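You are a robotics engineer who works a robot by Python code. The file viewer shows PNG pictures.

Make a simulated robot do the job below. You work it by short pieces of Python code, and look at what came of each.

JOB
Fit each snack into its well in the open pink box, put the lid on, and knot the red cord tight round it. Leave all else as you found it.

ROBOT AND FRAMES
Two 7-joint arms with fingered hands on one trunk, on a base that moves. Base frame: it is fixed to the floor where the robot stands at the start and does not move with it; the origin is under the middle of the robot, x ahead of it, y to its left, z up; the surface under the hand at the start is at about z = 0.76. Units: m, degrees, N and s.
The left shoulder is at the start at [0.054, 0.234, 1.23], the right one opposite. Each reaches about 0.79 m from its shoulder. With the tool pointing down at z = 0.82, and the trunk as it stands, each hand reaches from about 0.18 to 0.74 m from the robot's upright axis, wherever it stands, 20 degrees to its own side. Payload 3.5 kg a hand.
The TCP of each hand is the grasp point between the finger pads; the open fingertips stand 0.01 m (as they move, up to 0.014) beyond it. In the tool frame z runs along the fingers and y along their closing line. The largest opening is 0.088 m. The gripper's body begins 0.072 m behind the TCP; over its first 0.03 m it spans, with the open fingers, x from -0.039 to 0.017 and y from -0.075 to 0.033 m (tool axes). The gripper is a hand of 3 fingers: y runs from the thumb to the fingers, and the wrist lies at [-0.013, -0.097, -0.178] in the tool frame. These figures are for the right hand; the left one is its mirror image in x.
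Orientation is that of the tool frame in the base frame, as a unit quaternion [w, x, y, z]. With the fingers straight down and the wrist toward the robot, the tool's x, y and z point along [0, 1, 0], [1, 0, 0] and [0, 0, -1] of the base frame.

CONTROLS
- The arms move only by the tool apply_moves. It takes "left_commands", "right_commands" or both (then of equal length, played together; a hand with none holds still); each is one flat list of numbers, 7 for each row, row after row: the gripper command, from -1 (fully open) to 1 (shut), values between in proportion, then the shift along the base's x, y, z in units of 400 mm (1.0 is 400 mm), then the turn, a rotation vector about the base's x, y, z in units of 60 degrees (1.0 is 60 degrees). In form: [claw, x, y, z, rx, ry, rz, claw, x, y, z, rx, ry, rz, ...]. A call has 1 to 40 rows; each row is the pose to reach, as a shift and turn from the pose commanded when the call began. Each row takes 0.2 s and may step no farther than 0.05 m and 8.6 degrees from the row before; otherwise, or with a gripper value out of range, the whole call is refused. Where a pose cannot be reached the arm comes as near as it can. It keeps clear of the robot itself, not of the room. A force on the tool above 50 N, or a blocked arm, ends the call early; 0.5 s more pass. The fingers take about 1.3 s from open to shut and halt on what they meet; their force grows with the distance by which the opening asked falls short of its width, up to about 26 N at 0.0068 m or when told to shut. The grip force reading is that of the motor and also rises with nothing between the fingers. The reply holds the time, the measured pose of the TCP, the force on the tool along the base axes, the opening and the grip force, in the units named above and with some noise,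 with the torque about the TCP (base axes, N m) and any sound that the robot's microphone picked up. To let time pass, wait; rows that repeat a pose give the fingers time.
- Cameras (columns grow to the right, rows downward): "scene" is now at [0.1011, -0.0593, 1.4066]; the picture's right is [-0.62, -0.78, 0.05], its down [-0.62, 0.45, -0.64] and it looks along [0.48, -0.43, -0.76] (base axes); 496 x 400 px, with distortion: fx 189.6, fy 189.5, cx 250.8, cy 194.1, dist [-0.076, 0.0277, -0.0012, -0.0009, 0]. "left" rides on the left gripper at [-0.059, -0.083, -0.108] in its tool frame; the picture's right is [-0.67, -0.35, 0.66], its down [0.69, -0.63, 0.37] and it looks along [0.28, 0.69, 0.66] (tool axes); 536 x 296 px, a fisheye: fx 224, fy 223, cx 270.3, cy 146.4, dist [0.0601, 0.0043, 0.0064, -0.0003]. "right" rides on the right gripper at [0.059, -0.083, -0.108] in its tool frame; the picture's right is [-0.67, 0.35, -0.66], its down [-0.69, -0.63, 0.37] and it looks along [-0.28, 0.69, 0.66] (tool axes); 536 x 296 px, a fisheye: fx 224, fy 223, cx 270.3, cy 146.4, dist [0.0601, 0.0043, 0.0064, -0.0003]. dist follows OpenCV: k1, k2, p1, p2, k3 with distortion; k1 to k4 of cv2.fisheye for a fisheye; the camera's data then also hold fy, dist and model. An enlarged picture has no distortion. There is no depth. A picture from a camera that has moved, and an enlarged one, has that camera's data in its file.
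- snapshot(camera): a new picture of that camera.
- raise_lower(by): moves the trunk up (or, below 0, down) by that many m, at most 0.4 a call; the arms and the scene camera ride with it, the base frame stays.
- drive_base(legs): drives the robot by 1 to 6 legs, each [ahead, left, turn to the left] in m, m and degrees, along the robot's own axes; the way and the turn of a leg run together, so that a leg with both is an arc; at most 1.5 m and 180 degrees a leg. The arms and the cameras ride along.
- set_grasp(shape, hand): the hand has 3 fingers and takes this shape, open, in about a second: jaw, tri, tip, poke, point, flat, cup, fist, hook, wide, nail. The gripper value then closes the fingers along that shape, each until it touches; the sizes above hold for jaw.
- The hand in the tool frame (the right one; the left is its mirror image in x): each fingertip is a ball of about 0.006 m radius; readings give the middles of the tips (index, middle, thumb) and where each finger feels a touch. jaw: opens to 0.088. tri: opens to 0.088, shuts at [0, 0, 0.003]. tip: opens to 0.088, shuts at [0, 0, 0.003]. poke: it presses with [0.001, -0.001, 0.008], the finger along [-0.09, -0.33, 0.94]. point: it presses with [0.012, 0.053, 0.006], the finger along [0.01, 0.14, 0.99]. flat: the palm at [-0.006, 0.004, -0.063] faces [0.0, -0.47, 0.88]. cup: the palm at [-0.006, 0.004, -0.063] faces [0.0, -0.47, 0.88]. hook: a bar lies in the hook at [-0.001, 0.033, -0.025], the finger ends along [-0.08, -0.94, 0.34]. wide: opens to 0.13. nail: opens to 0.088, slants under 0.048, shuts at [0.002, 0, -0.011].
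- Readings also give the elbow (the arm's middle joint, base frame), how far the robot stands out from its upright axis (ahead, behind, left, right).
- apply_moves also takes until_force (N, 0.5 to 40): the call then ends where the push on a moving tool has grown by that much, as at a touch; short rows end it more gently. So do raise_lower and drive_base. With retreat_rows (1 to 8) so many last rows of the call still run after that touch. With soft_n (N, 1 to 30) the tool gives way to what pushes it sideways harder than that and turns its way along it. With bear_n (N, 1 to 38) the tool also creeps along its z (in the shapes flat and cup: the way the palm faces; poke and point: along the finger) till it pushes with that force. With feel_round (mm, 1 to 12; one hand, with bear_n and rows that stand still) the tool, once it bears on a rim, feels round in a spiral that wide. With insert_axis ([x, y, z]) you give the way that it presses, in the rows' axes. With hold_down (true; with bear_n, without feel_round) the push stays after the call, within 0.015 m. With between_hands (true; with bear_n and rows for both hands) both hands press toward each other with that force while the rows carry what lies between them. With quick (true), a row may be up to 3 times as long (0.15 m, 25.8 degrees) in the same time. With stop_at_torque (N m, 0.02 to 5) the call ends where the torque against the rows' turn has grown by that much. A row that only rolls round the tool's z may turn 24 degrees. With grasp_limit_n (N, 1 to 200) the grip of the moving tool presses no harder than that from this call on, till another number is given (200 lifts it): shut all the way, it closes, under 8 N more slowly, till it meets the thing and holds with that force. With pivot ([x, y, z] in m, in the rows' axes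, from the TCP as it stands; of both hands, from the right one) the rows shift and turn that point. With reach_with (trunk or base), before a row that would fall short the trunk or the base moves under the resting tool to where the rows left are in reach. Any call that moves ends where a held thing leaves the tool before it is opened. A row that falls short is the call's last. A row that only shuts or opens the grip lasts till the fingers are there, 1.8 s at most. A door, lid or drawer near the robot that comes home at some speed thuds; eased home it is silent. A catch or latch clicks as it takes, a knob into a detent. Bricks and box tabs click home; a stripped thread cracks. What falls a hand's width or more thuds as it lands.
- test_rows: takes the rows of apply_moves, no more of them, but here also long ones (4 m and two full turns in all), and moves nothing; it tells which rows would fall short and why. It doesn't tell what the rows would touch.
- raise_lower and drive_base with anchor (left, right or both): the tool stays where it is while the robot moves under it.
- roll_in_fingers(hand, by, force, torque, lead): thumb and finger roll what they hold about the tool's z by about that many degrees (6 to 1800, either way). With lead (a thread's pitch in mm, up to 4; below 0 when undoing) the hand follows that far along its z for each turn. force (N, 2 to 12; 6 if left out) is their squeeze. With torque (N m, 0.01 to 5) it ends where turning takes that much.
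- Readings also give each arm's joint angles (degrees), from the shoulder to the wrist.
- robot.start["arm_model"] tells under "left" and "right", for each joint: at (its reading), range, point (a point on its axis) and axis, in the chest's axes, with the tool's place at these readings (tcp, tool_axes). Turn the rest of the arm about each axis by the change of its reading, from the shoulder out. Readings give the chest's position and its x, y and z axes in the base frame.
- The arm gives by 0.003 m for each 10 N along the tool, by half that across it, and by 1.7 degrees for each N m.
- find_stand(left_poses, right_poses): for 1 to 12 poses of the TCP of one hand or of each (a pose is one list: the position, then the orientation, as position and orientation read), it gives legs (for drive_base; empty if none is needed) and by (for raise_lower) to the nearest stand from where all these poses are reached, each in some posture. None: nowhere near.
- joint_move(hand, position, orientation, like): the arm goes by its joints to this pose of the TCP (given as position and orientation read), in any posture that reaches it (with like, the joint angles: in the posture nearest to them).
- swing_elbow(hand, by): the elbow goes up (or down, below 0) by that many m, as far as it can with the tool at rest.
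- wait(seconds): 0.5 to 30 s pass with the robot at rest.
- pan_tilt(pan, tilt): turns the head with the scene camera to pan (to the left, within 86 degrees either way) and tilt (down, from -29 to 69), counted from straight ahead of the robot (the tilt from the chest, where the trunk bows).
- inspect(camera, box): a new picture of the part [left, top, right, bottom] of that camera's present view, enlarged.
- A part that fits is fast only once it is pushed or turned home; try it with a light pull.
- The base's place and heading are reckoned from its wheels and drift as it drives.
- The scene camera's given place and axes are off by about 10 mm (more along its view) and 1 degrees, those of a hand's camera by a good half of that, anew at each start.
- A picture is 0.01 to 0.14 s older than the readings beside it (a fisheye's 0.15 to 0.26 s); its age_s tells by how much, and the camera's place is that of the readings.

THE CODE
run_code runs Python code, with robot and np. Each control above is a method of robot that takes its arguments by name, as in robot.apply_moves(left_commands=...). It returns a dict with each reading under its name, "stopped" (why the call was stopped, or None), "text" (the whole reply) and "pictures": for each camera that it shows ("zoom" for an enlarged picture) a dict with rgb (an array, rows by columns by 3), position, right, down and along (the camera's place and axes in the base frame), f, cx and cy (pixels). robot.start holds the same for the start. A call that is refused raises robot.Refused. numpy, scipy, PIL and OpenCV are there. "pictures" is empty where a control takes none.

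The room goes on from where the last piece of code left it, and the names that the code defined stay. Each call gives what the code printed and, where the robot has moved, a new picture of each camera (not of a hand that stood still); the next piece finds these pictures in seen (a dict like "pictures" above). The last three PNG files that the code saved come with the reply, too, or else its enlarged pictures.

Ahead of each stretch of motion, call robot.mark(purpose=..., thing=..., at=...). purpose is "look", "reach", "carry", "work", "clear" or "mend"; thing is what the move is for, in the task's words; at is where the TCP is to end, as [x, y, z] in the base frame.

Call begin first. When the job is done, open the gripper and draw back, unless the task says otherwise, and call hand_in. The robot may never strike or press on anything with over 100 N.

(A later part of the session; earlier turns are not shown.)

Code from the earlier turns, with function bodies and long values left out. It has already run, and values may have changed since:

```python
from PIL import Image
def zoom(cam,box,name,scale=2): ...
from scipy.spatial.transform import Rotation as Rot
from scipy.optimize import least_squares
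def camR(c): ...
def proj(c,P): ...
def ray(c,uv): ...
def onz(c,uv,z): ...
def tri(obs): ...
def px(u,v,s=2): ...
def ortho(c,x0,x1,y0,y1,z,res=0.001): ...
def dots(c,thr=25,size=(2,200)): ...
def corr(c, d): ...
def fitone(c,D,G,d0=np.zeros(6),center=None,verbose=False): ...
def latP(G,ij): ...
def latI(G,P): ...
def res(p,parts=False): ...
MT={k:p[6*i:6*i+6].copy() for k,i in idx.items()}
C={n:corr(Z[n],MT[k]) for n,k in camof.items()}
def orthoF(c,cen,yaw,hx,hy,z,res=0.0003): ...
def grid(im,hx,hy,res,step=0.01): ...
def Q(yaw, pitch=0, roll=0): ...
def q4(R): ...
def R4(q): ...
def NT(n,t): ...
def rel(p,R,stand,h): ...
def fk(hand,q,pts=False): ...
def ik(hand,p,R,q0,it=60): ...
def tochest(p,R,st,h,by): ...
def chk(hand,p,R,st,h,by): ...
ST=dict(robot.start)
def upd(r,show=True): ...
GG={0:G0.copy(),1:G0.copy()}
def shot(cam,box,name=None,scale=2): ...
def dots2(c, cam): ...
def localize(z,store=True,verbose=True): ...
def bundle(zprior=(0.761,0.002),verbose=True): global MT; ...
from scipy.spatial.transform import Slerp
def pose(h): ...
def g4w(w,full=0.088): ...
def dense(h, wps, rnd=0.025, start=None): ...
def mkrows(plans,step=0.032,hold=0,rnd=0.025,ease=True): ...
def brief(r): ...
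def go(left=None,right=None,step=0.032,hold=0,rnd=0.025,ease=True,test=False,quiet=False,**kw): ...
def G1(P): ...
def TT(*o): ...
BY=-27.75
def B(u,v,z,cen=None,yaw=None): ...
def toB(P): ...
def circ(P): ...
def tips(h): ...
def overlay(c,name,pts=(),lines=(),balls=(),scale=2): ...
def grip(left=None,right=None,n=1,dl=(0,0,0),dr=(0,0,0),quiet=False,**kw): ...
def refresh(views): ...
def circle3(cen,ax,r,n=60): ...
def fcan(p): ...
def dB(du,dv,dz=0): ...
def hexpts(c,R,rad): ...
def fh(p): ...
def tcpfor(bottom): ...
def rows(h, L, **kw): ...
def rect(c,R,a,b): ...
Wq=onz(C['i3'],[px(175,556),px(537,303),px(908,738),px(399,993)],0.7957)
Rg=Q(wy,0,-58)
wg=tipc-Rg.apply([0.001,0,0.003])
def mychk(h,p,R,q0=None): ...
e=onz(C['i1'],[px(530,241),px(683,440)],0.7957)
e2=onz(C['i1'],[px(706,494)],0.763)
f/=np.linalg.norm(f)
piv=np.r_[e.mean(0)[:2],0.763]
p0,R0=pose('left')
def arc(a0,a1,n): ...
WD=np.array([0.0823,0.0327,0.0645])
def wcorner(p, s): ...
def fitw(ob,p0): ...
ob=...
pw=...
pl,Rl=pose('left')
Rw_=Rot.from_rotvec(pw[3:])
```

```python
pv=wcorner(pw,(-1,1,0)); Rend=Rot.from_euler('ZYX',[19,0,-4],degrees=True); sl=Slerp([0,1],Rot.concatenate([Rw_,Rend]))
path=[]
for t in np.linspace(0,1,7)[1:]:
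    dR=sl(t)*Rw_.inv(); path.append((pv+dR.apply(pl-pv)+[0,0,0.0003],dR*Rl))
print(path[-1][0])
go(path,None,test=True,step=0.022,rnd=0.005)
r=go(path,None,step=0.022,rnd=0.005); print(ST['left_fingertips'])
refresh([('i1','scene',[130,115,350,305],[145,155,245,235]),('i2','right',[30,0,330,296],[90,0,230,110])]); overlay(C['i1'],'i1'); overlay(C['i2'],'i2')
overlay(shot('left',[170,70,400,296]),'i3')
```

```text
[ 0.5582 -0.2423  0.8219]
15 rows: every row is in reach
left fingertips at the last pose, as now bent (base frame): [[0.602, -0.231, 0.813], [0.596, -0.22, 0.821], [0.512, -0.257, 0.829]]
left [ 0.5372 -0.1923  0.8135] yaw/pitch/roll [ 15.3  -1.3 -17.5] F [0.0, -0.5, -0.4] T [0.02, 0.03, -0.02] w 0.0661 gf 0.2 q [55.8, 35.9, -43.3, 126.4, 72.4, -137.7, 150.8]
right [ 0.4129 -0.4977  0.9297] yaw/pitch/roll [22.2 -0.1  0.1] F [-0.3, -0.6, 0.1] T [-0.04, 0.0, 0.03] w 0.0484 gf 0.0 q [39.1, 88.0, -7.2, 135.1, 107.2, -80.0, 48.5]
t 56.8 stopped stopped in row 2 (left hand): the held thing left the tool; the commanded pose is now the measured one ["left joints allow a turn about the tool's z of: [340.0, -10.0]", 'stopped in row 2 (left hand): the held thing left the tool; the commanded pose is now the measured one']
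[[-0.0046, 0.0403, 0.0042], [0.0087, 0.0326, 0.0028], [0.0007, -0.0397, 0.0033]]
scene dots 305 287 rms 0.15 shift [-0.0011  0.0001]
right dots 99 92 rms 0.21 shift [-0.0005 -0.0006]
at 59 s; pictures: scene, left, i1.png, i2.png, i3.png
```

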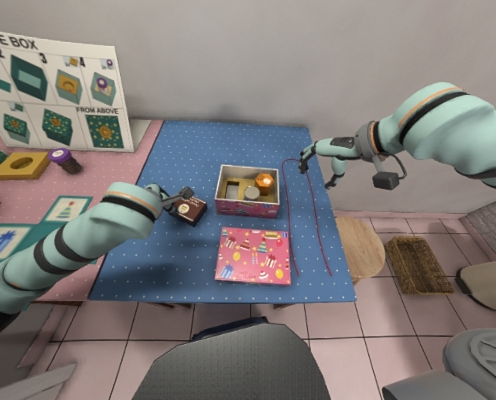

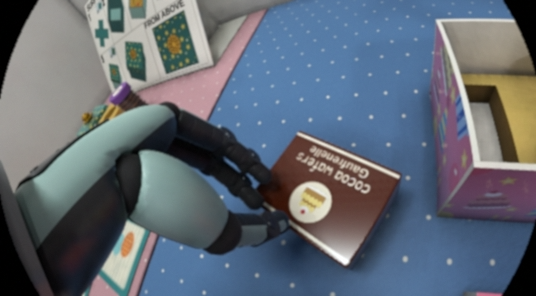

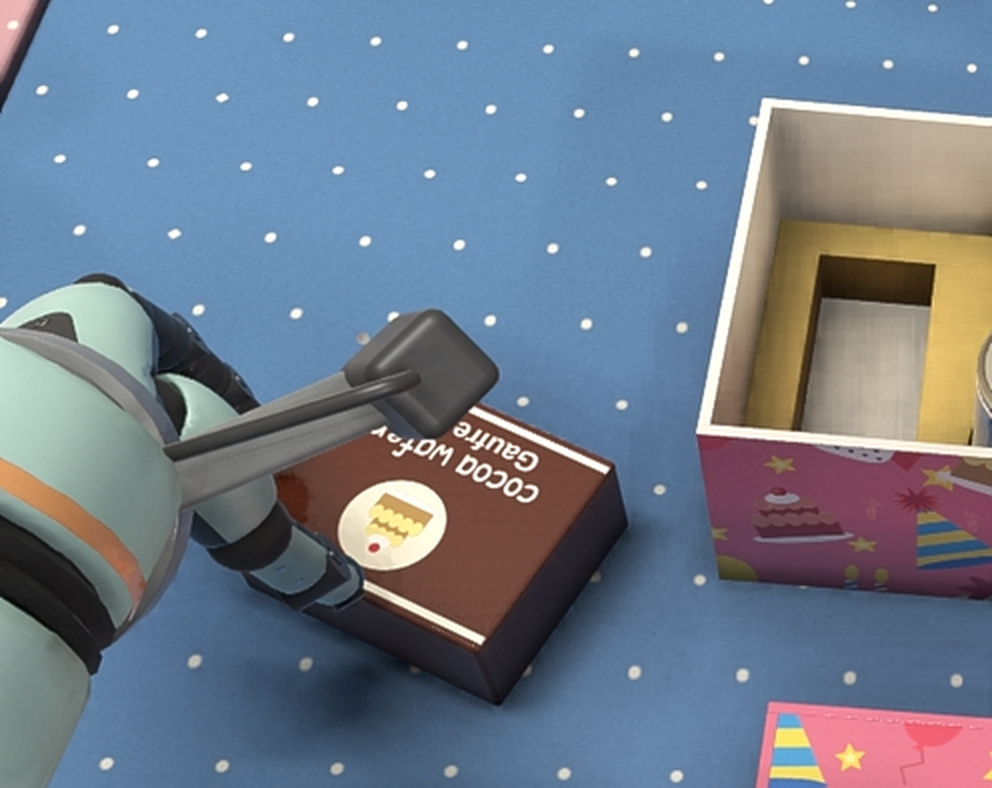

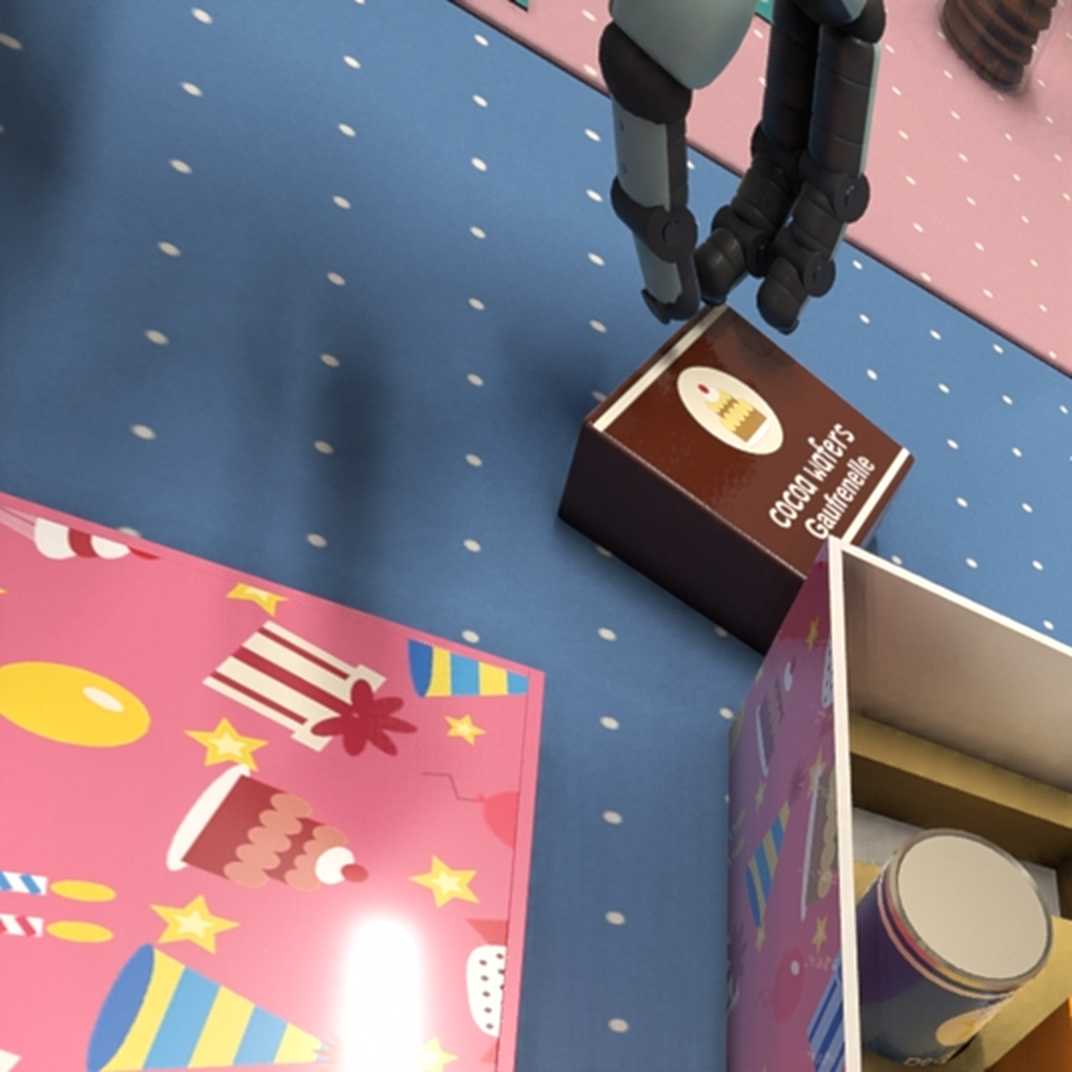

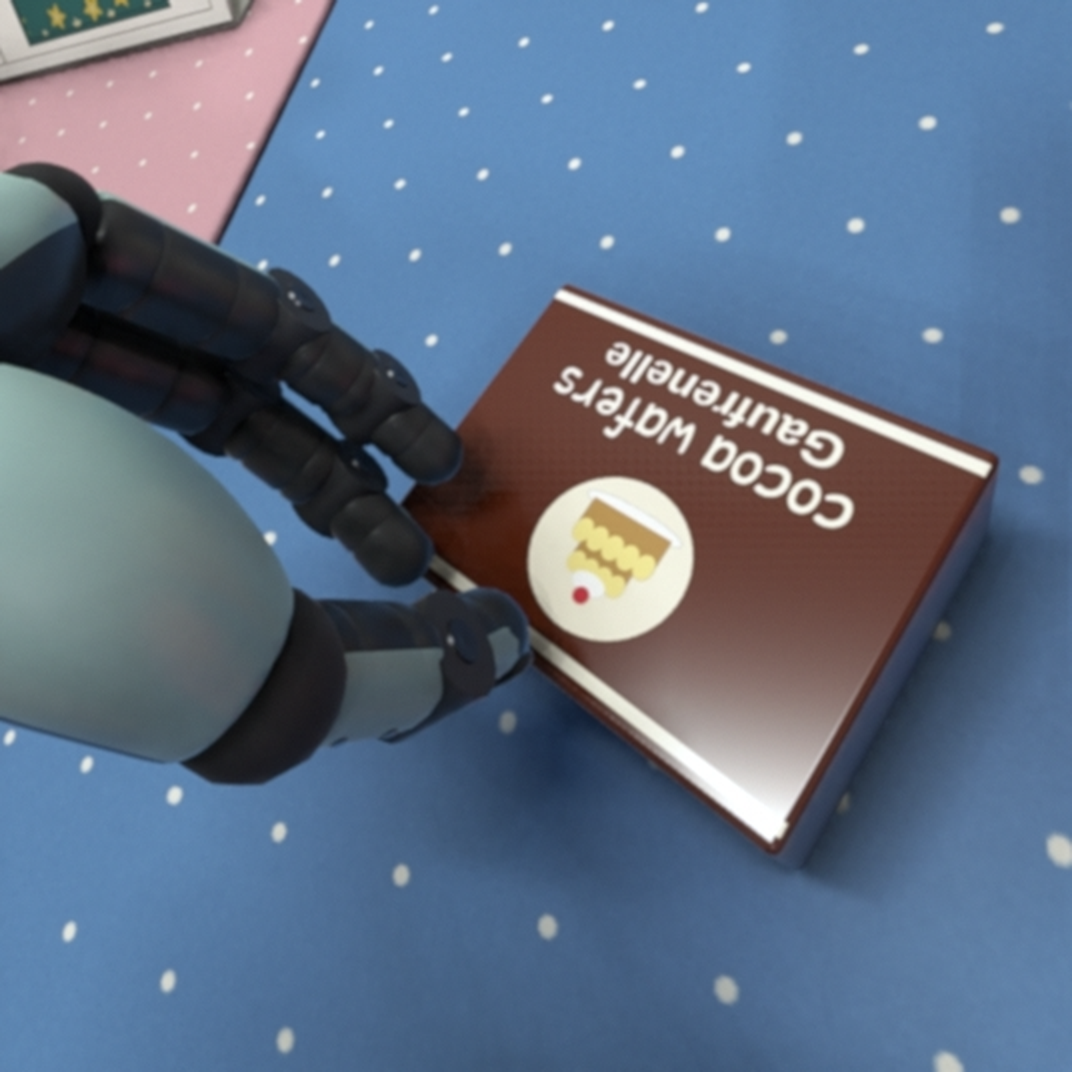

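```python
import os
print(sorted(os.listdir('.')))
print(r['text'])
```

```text
['.link', '.mark', '.new', '.shown', 'a1.png', 'a2.png', 'a3.png', 'b1.png', 'b2.png', 'b3.png', 'c1.png', 'c2.png', 'c3.png', 'd1.png', 'd2.png', 'e1.png', 'e2.png', 'e3.png', 'e4.png', 'f0.png', 'f1.png', 'f2.png', 'f3.png', 'g1.png', 'g2.png', 'g3.png', 'h1.png', 'h2.png', 'i1.png', 'i2.png', 'i3.png', 'j1.png', 'j2.png', 'l1.png', 'l2.png', 'now.json', 'o.png', 'o2.png', 'pics', 'printed.txt']
t: 56.8
left_position: [0.5372, -0.1923, 0.8135]
left_orientation: [0.114, 0.598, 0.787, -0.101]
left_force: [0.0, -0.5, -0.4]
left_torque: [0.02, 0.03, -0.02]
left_gripper_width: 0.0661
left_finger_force: 0.2
left_shape: wide
left_fingertips: [[-0.0046, 0.0403, 0.0042], [0.0087, 0.0326, 0.0028], [0.0007, -0.0397, 0.0033]]
left_joint angles: [55.8, 35.9, -43.3, 126.4, 72.4, -137.7, 150.8]
left_elbow: [0.4165, 0.1119, 0.8723]
right_position: [0.4129, -0.4977, 0.9297]
right_orientation: [-0.001, 0.558, 0.83, 0.0]
right_force: [-0.3, -0.6, 0.1]
right_torque: [-0.04, 0.0, 0.03]
right_gripper_width: 0.0484
right_finger_force: 0.0
right_shape: jaw
right_fingertips: [[0.0053, 0.03, 0.0038], [-0.01, 0.0294, 0.0044], [-0.0002, -0.0308, 0.0023]]
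right_joint angles: [39.1, 88.0, -7.2, 135.1, 107.2, -80.0, 48.5]
right_elbow: [0.111, -0.7271, 1.0476]
left joints allow a turn about the tool's z of: [340.0, -10.0]
trunk travel left (down, up): [-0.139, 0.316]
robot x, y, heading: [0.0287, -0.1719, -11.8]
stands out: [0.546, 0.262, 0.425, 0.595]
chest position: [0.0841, -0.1832, 1.0541]
chest axes: [[0.945, -0.1952, -0.2623], [0.2025, 0.9793, 0.0006], [0.2568, -0.0537, 0.965]]
head pan, tilt: [-14.1, 40.1]
stopped in row 2 (left hand): the held thing left the tool; the commanded pose is now the measured one
at 59 s; pictures: none, as the robot has not moved
```

```python
L=sorted(x for x in os.listdir('pics') if x.endswith('.png')); print([x for x in L if 'zoom' not in x])
```

```text
['000_left.png', '000_right.png', '000_scene.png', '001_left.png', '001_right.png', '001_scene.png', '012_scene.png', '013_left.png', '014_right.png', '020_left.png', '020_right.png', '020_scene.png', '039_left.png', '039_right.png', '039_scene.png', '041_left.png', '041_right.png', '041_scene.png', '047_left.png', '047_right.png', '047_scene.png', '055_left.png', '055_right.png', '055_scene.png', '062_left.png', '062_right.png', '062_scene.png', '068_left.png', '068_right.png', '068_scene.png', '071_left.png', '071_right.png', '071_scene.png', '079_left.png', '079_right.png', '079_scene.png', '088_left.png', '088_right.png', '088_scene.png', '096_left.png', '096_right.png', '096_scene.png', '101_left.png', '101_right.png', '101_scene.png', '109_left.png', '109_right.png', '109_scene.png', '113_left.png', '113_right.png', '113_scene.png', '122_left.png', '122_right.png', '122_scene.png', '131_left.png', '131_right.png', '131_scene.png', '133_left.png', '133_right.png', '133_scene.png', '140_left.png', '140_right.png', '140_scene.png',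 '147_left.png', '147_right.png', '147_scene.png', '152_left.png', '152_right.png', '152_scene.png', '162_left.png', '162_right.png', '162_scene.png']
at 59 s; pictures: none, as the robot has not moved
```

```python
a=[Image.open('pics/%s_left.png'%n).crop((170,90,390,280)).resize((770,665),Image.LANCZOS) for n in ('055','062')]
im=Image.new('RGB',(1540,665)); im.paste(a[0],(0,0)); im.paste(a[1],(770,0)); im.save('o.png')
a=[Image.open('pics/%s_scene.png'%n).crop((155,160,225,230)).resize((700,700),Image.LANCZOS) for n in ('055','062')]
im=Image.new('RGB',(1400,700)); im.paste(a[0],(0,0)); im.paste(a[1],(700,0)); im.save('o2.png')
C['i3']=localize(shot('left',[150,0,480,296])); bundle()
refresh([('i3','left',[150,0,480,296],[170,70,400,296])])
Wq=onz(C['i3'],[px(565,285),px(998,459),px(777,853)],0.7957); print(Wq)
print(onz(C['i2'],[px(914,457),px(586,421),px(724,307)],0.7957)); print(onz(C['i1'],[px(613,463),px(481,652)],0.7957))
```

```text
left dots 142 142 rms 0.16 shift [ 0.0009 -0.0001]
[[ 0.0022 -0.0018  0.0029  0.0027 -0.0008 -0.0101]
 [ 0.0009  0.0011  0.0047 -0.0071 -0.0136  0.0037]
 [ 0.0055 -0.0038  0.0122 -0.0094  0.0167  0.006 ]]
{0: [0.4959, -0.2339, -0.4279, 0.0298, 0.761, 0.03], 1: [0.4957, -0.2374, -0.4277, 0.0298, 0.761, 0.03]}
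pose noise max [0.0018 0.0017 0.0013 0.0076 0.0055 0.0019]
left dots 142 142 rms 0.16 shift [-0.0001  0.0005]
[[ 0.5908 -0.2236  0.7957]
 [ 0.5284 -0.2766  0.7957]
 [ 0.4873 -0.2285  0.7957]]
[[ 0.593  -0.2232  0.7957]
 [ 0.4885 -0.2273  0.7957]
 [ 0.5516 -0.1777  0.7957]]
[[ 0.5292 -0.2769  0.7957]
 [ 0.4863 -0.2287  0.7957]]
at 59 s; pictures: o.png, o2.png
```

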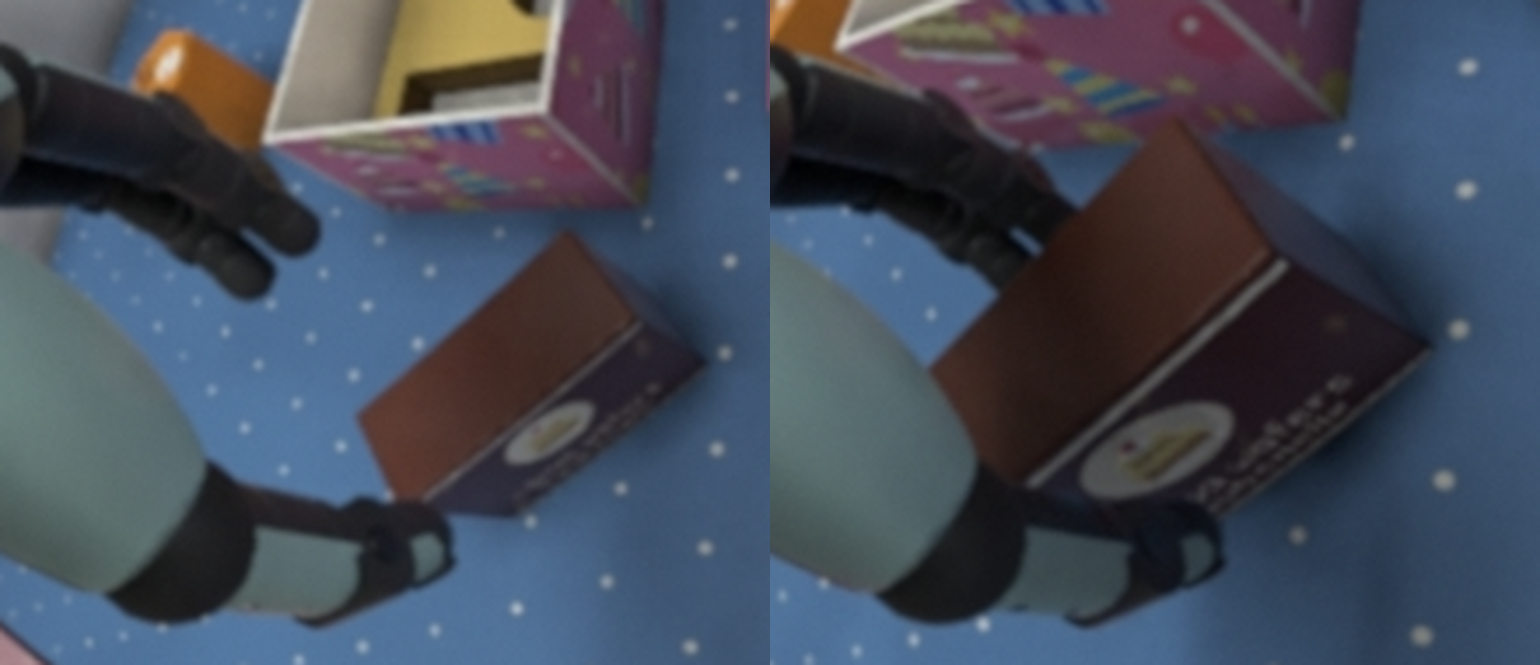

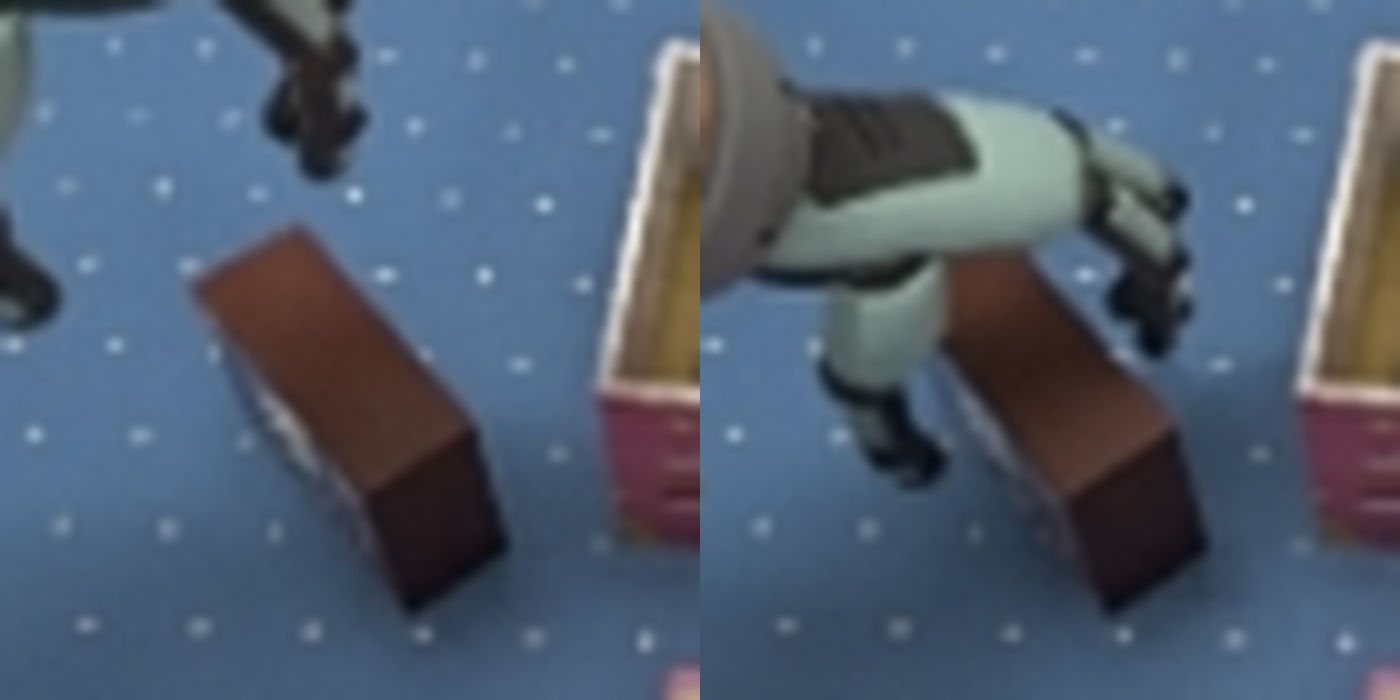

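```python
a=[Image.open('pics/%s_left.png'%n).crop((170,90,390,280)).resize((770,665),Image.LANCZOS) for n in ('062','068')]
im=Image.new('RGB',(1540,665)); im.paste(a[0],(0,0)); im.paste(a[1],(770,0)); im.save('o.png')
a=[Image.open('pics/%s_scene.png'%n).crop((155,160,225,230)).resize((700,700),Image.LANCZOS) for n in ('062','068')]
im=Image.new('RGB',(1400,700)); im.paste(a[0],(0,0)); im.paste(a[1],(700,0)); im.save('o2.png')
```

```text
at 59 s; pictures: o.png, o2.png
```

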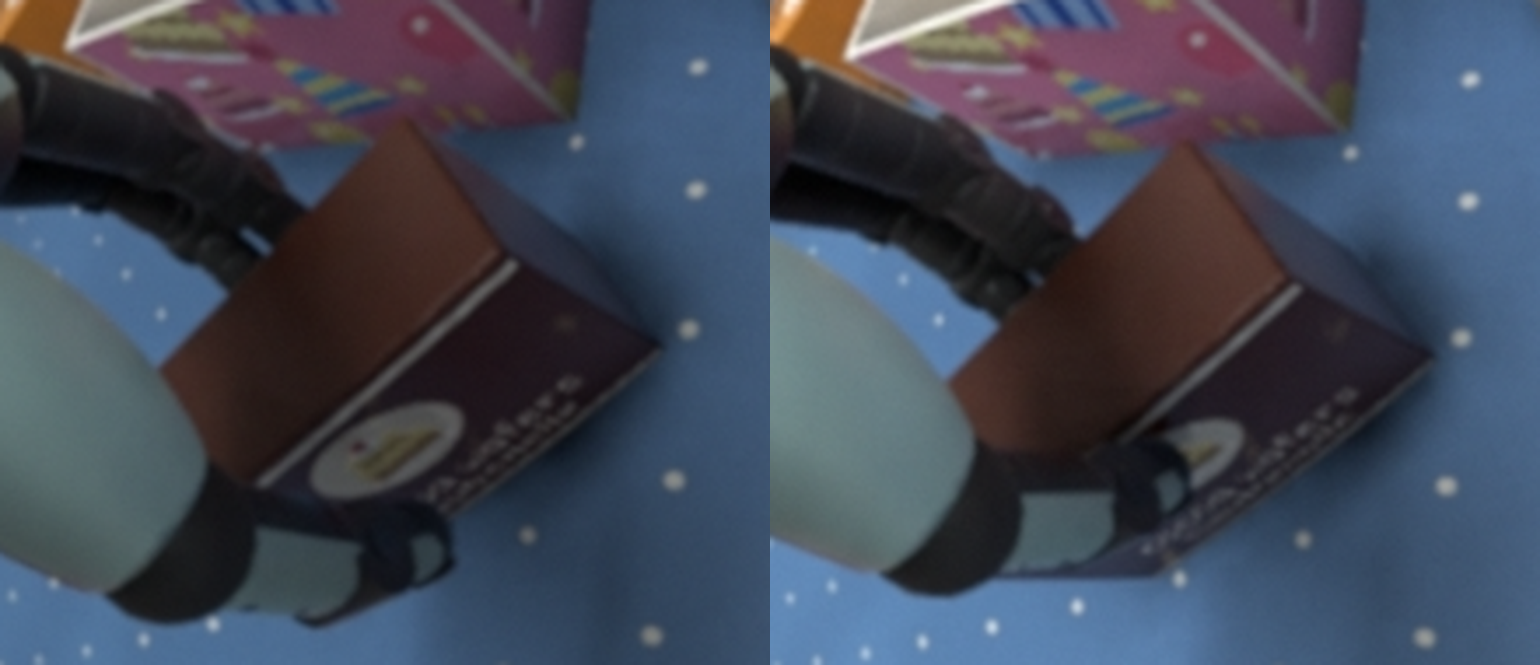

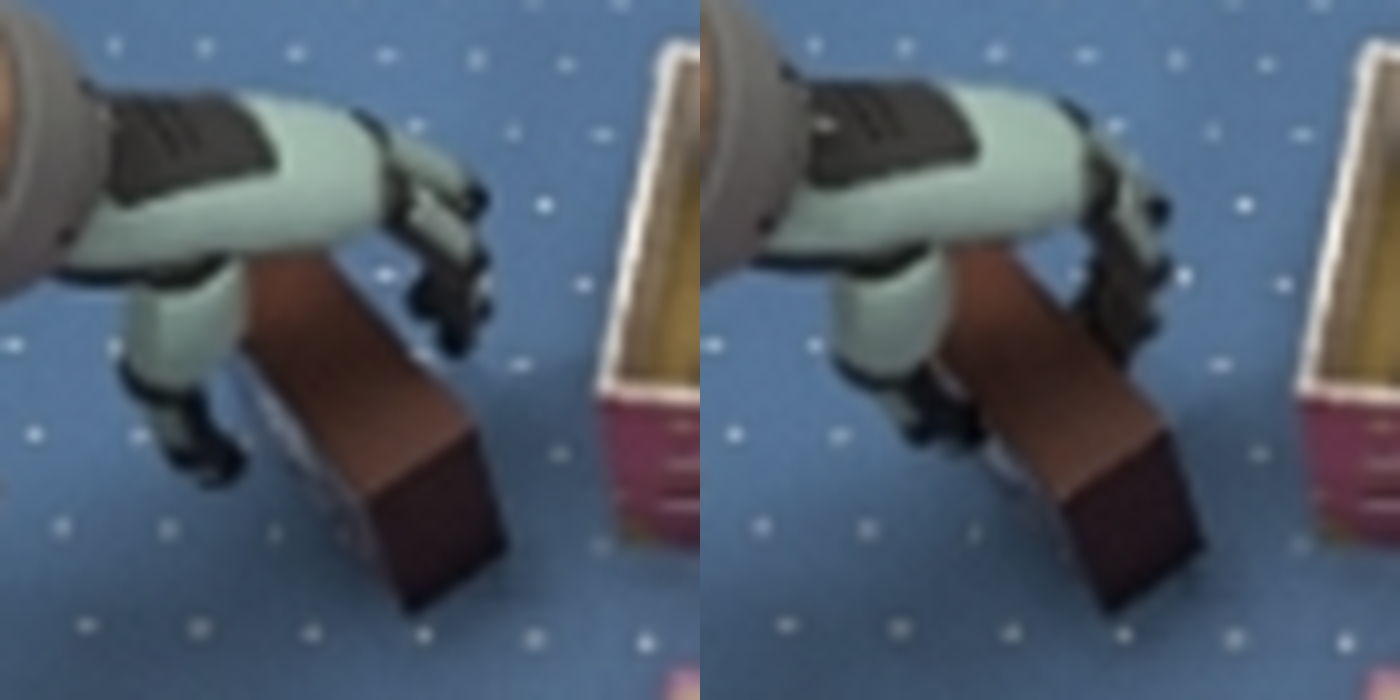

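```python
bundle(zprior=(0.763,0.0001),verbose=False); print(GG[1],MT)
refresh([('i3','left',[150,0,480,296],[170,70,400,296]),('i2','right',[30,0,330,296],[90,0,230,110]),('i1','scene',[130,115,350,305],[145,155,245,235])])
overlay(C['i1'],'i1')
qa=onz(C['i3'],[px(565,285),px(998,459),px(777,853)],0.7957); qb=onz(C['i2'],[px(914,457),px(586,421),px(724,307)],0.7957); qc=onz(C['i1'],[px(613,463),px(481,652)],0.7957)
Wq=np.array([(qa[0]+qb[0])/2,(qa[1]+qc[0])/2,(qa[2]+qb[1]+qc[1])/3,qb[2]]); print(Wq,np.linalg.norm(Wq-np.roll(Wq,1,0),axis=1))
wc=Wq.mean(0); d=Wq[0]+Wq[3]-Wq[1]-Wq[2]; wy=np.degrees(np.arctan2(d[1],d[0])); print(wc,wy)
def dirv(a): return np.array([np.cos(np.radians(a)),np.sin(np.radians(a)),0])
tipc=np.r_[wc[:2],0.7805]+dirv(wy)*0.022
q=None
for nm,p,R in [('pre',tipc+[0,0,0.06],Q(wy-90,0,-50)),('g',tipc,Q(wy-90,0,-50)),('mid',tipc+[-0.03,0,0.04],Q(wy-100,0,-5)),('end',[0.51,-0.19,0.826],Q(-75,0,40)),('pre2',[0.50,-0.15,0.85],Q(15,0,-60)),('g2',[0.51,-0.17,0.804],Q(15,0,-65)),('mid',[0.51,-0.2,0.87],Q(-40,0,-20)),('ins',B(0,0.045,0.9),Q(BY-90,0,25)),('ins',B(0,0.045,0.83),Q(BY-90,0,25))]:
    q,e,P=mychk('left',p,R,q); print(nm,q.round(0),round(e,4),'elbow',P[3],'wrist',P[5])
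```

```text
[ 0.4952 -0.2371 -0.4274  0.0298  0.763   0.03  ] {'scene': array([ 0.0023, -0.0025,  0.0013,  0.0028, -0.0009, -0.0103]), 'right': array([ 0.0017,  0.0003,  0.0032, -0.0069, -0.0136,  0.0036]), 'left': array([ 0.0048, -0.0045,  0.0106, -0.0095,  0.0165,  0.0058])}
left dots 143 143 rms 0.16 shift [-0.0001  0.0008]
right dots 103 97 rms 0.21 shift [-0.0003 -0.0008]
scene dots 307 284 rms 0.14 shift [-0.0004  0.    ]
[[ 0.5923 -0.2231  0.7957]
 [ 0.5288 -0.2769  0.7957]
 [ 0.4871 -0.2281  0.7957]
 [ 0.5512 -0.1776  0.7957]] [0.0613 0.0832 0.0643 0.0816]
[ 0.5399 -0.2264  0.7957] 39.23626613787381
pre [ 53.  44. -29.  94. 120. -74.  34.] 0.0 elbow [0.4138 0.1584 0.8884] wrist [ 0.6075 -0.0462  0.9451]
g [ 49.  40. -30.  88. 117. -72.  25.] 0.0 elbow [0.3971 0.148  0.8607] wrist [ 0.6075 -0.0462  0.8851]
mid [ 62.  48. -44. 117.  84. -83.  47.] 0.0001 elbow [0.4377 0.1566 0.9268] wrist [ 0.5042 -0.1142  0.9965]
end [  62.   48.  -58.  137.   49. -100.   45.] 0.0 elbow [0.4344 0.1546 0.9185] wrist [ 0.3839 -0.1236  0.9704]
pre2 [  8.  -7.   0. 140.  43. -83.  72.] 0.0182 elbow [0.1512 0.0119 0.7447] wrist [ 0.3812 -0.0185  0.9143]
g2 [  1.  -9.  -4. 134.  38. -66.  64.] 0.0 elbow [0.1145 0.0076 0.7501] wrist [ 0.3734 -0.0342  0.8677]
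mid [  46.   22.  -11.  125.   91. -126.   75.] 0.0 elbow [0.3783 0.0787 0.8185] wrist [ 0.4825 -0.082   1.0328]
ins [  67.    5.  -18.   95.   89. -117.  -15.] 0.0 elbow [ 0.417  -0.0528  0.8765] wrist [ 0.5264 -0.2385  1.0665]
ins [  58.    2.  -19.   94.   79. -110.  -27.] 0.0 elbow [ 0.3831 -0.0472  0.8371] wrist [ 0.5264 -0.2386  0.9965]
at 59 s; pictures: i1.png
```

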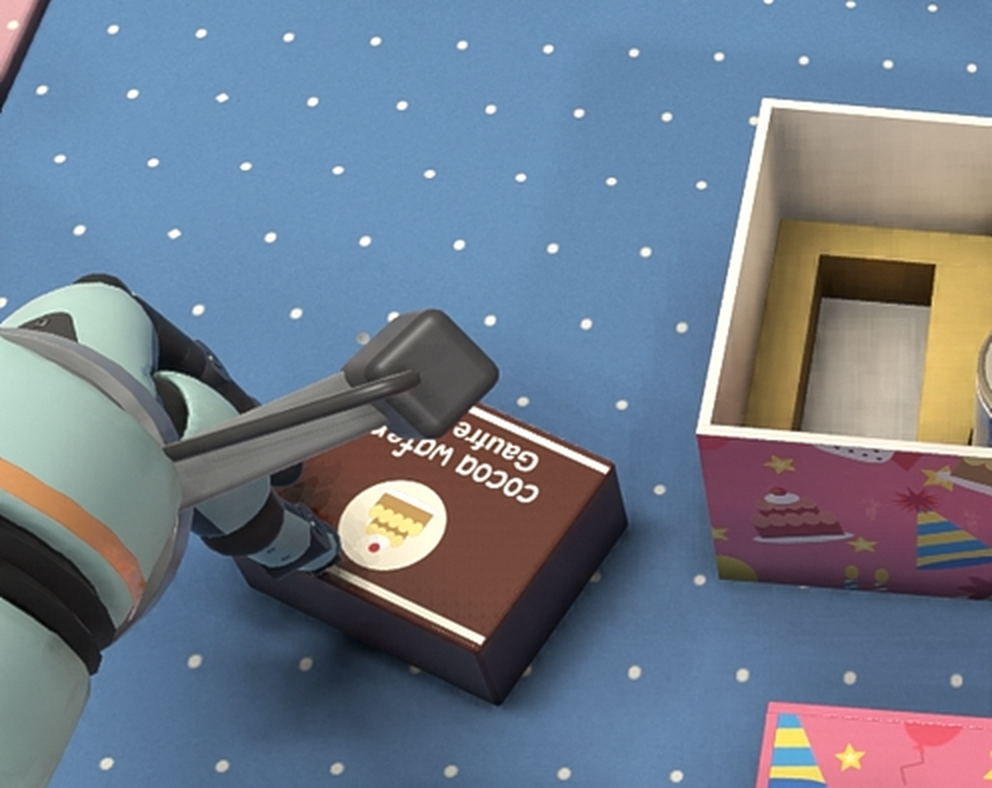

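```python
Rg=Q(wy-90,0,-45); tipc=np.r_[wc[:2],0.7815]+dirv(wy)*0.02+dirv(wy-90)*0.001
wg=tipc-Rg.apply([0.001,0,0.003]); pl,Rl=pose('left')
Lw=[(pl+[0.003,-0.003,0.025],Q(5,0,-22)),(wg+[0.004,0.004,0.05],Rg,g4w(0.088,0.13)),(wg,)]
go(Lw,None,test=True)
robot.mark(purpose='mend',thing='wafer box',at=[float(x) for x in wg])
r=go(Lw,None,step=0.028); print(ST['left_fingertips'])
refresh([('i1','scene',[130,115,350,305],[145,155,245,235]),('i3','left',[150,0,480,296],[170,70,400,296])])
for n in ['i1','i3']: overlay(C[n],n,balls=tips('left'),lines=[np.r_[Wq,Wq[:1]]])
```

```text
16 rows: every row is in reach
left fingertips at the last pose, as now bent (base frame): [[0.558, -0.226, 0.785], [0.561, -0.214, 0.776], [0.546, -0.204, 0.783]]
left [ 0.557  -0.2148  0.7843] yaw/pitch/roll [-50.7   0.1 -45.2] F [1.2, 0.6, 0.0] T [0.01, -0.03, 0.0] w 0.0874 gf 0.0 q [47.6, 38.3, -26.1, 92.1, 110.6, -76.1, 29.7]
right [ 0.4131 -0.4976  0.9296] yaw/pitch/roll [22.2 -0.1  0.1] F [-0.1, -0.6, 0.0] T [0.01, 0.0, 0.02] w 0.0484 gf 0.0 q [39.1, 88.0, -7.2, 135.1, 107.2, -80.0, 48.5]
t 62.9 stopped None ["left joints allow a turn about the tool's z of: [80.0, -140.0]"]
[[-0.0062, 0.0494, 0.0024], [0.0083, 0.0495, 0.0036], [-0.0013, -0.0501, 0.0012]]
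scene dots 316 296 rms 0.13 shift [-0.0004  0.0001]
left dots 89 89 rms 0.21 shift [ 0.0032 -0.0059]
at 63 s; pictures: scene, left, i1.png, i3.png
```

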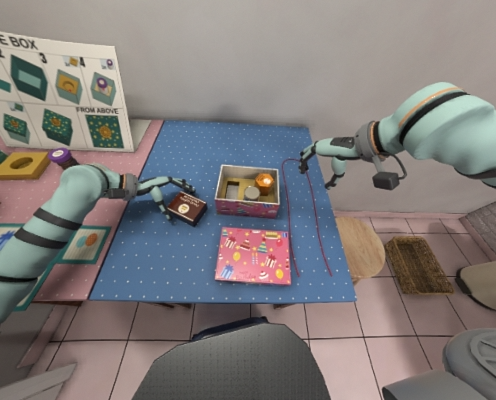

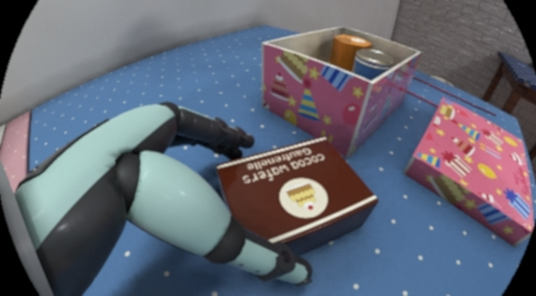

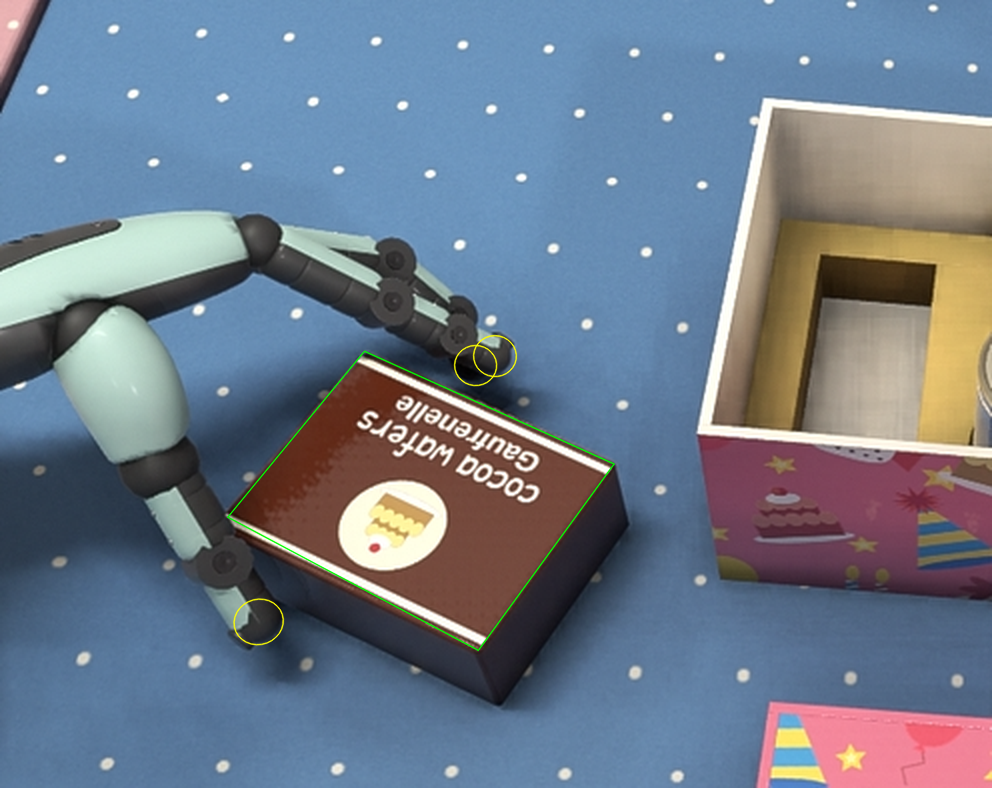

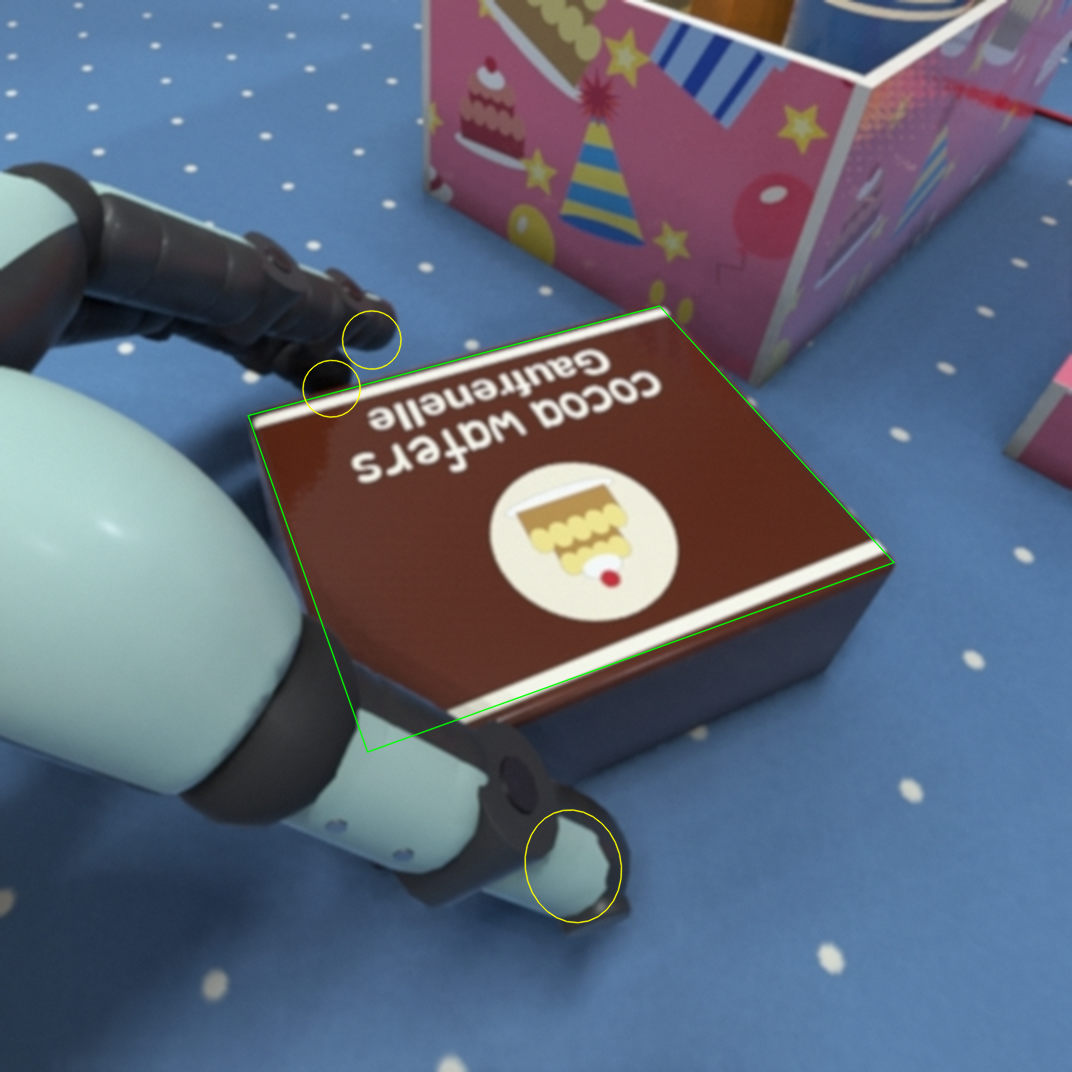

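```python
r=grip(left=1,n=3,grasp_limit_n=8); print(ST['left_fingertips'])
refresh([('i1','scene',[130,115,350,305],[145,155,245,235]),('i3','left',[150,0,480,296],[170,70,400,296])])
for n in ['i1','i3']: overlay(C[n],n,balls=tips('left'),lines=[np.r_[Wq,Wq[:1]]])
```

```text
left [ 0.5571 -0.2148  0.7845] yaw/pitch/roll [-50.7   0.1 -45.2] F [0.3, 0.5, 0.4] T [0.0, -0.02, -0.02] w 0.061 gf 8.1 q [47.6, 38.3, -26.1, 92.2, 110.6, -76.1, 29.8]
right [ 0.4131 -0.4976  0.9296] yaw/pitch/roll [22.2 -0.1  0.1] F [0.3, 0.2, -0.8] T [0.03, -0.02, 0.01] w 0.0484 gf 0.1 q [39.1, 88.0, -7.2, 135.1, 107.2, -80.0, 48.5]
t 64.8 stopped None ['left_mean force: [-0.04, -0.02, 0.0]', 'left_touch: [[-0.0047, 0.0323, 0.0026], [0.009, 0.0321, 0.0021], [-0.0004, -0.0337, 0.0031]]', 'right_mean force: [-0.11, 0.08, 0.0]', "left joints allow a turn about the tool's z of: [80.0, -140.0]"]
[[-0.0056, 0.035, 0.0036], [0.0085, 0.0358, 0.0035], [0.0003, -0.0385, 0.0025]]
scene dots 318 298 rms 0.15 shift [-0.0004  0.0001]
left dots 91 91 rms 0.21 shift [ 0.     -0.0001]
at 65 s; pictures: scene, left, i1.png, i3.png
```

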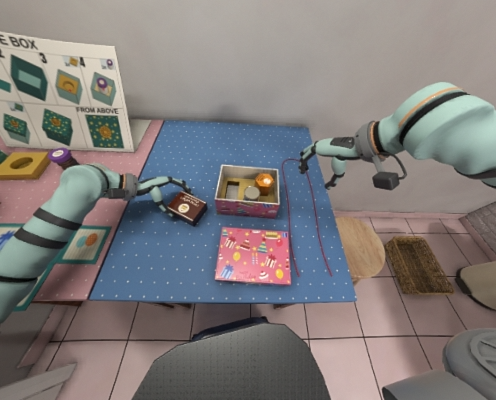

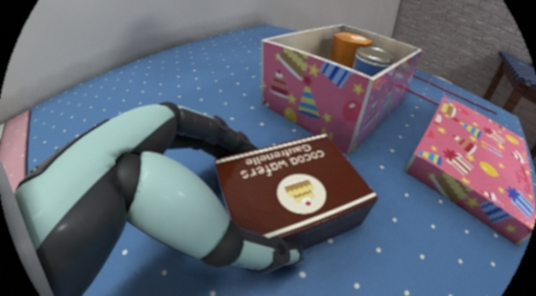

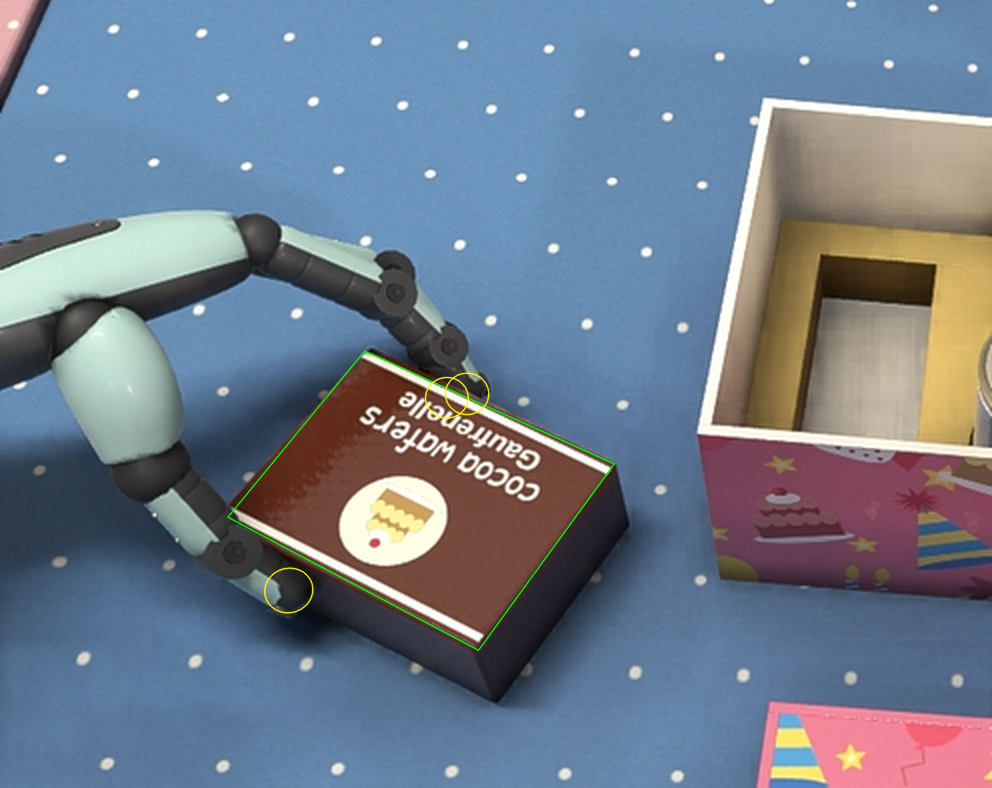

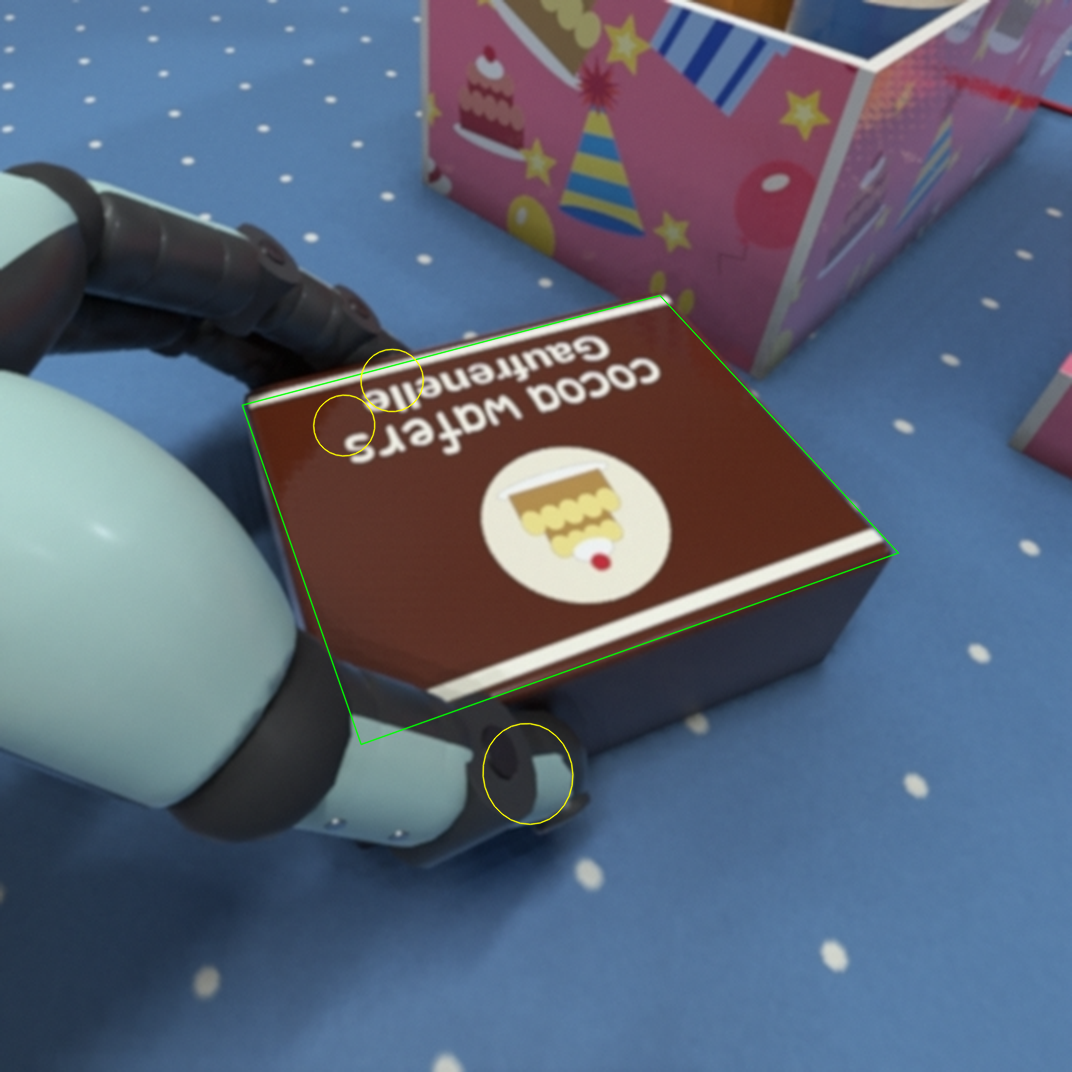

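```python
pl,Rl=pose('left'); pv0=np.r_[(Wq[1]+Wq[2])[:2]/2,0.763]; f=dirv(wy-90); pv1=np.array([0.565,-0.195,0.763])
def stand(t,a,lift):
    dR=Rot.from_euler('z',-20*t,degrees=True)*Rot.from_rotvec(f*np.radians(a)); return (pv0+(pv1-pv0)*t+[0,0,lift]+dR.apply(pl-pv0),dR*Rl)
path=[stand(0,8,0.003),stand(0.15,22,0.004),stand(0.4,40,0.004),stand(0.65,58,0.004),stand(0.9,76,0.004),stand(1,90,0.004)]
go(path,None,test=True,step=0.026,rnd=0.01)
r=go(path,None,step=0.026,rnd=0.01); print(ST['left_fingertips'])
refresh([('i1','scene',[130,115,350,305],[125,150,225,230]),('i3','left',[150,0,480,296],[170,70,400,296]),('i2','right',[30,0,330,296],[110,0,230,80])])
for n in ['i1','i2','i3']: overlay(C[n],n,balls=tips('left'))
```

```text
21 rows: every row is in reach
left fingertips at the last pose, as now bent (base frame): [[0.555, -0.237, 0.823], [0.565, -0.235, 0.833], [0.534, -0.167, 0.828]]
left [ 0.5444 -0.2034  0.8298] yaw/pitch/roll [-70.8  -0.   45. ] F [0.2, 0.1, 0.2] T [0.01, 0.02, 0.02] w 0.0631 gf 8.4 q [59.7, 41.9, -54.5, 130.7, 44.2, -104.5, 40.9]
right [ 0.413  -0.4979  0.9296] yaw/pitch/roll [22.2 -0.1  0.1] F [-0.4, 0.1, 0.1] T [0.0, -0.02, 0.02] w 0.0484 gf 0.0 q [39.0, 87.9, -7.3, 135.1, 107.1, -80.0, 48.5]
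t 69.5 stopped None ['left_touch: [[-0.0044, 0.0314, 0.0037], [0.0087, 0.0311, 0.004], [0.0001, -0.0336, 0.0031]]', "left joints allow a turn about the tool's z of: [290.0, -120.0]"]
[[-0.0056, 0.035, 0.0036], [0.0085, 0.0358, 0.0035], [0.0002, -0.0386, 0.0023]]
scene dots 306 282 rms 0.15 shift [-0.0003  0.0001]
left dots 57 56 rms 0.26 shift [ 0.0027 -0.0009]
right dots 92 91 rms 0.21 shift [-0.0002 -0.0007]
at 70 s; pictures: scene, left, i1.png, i2.png, i3.png
```

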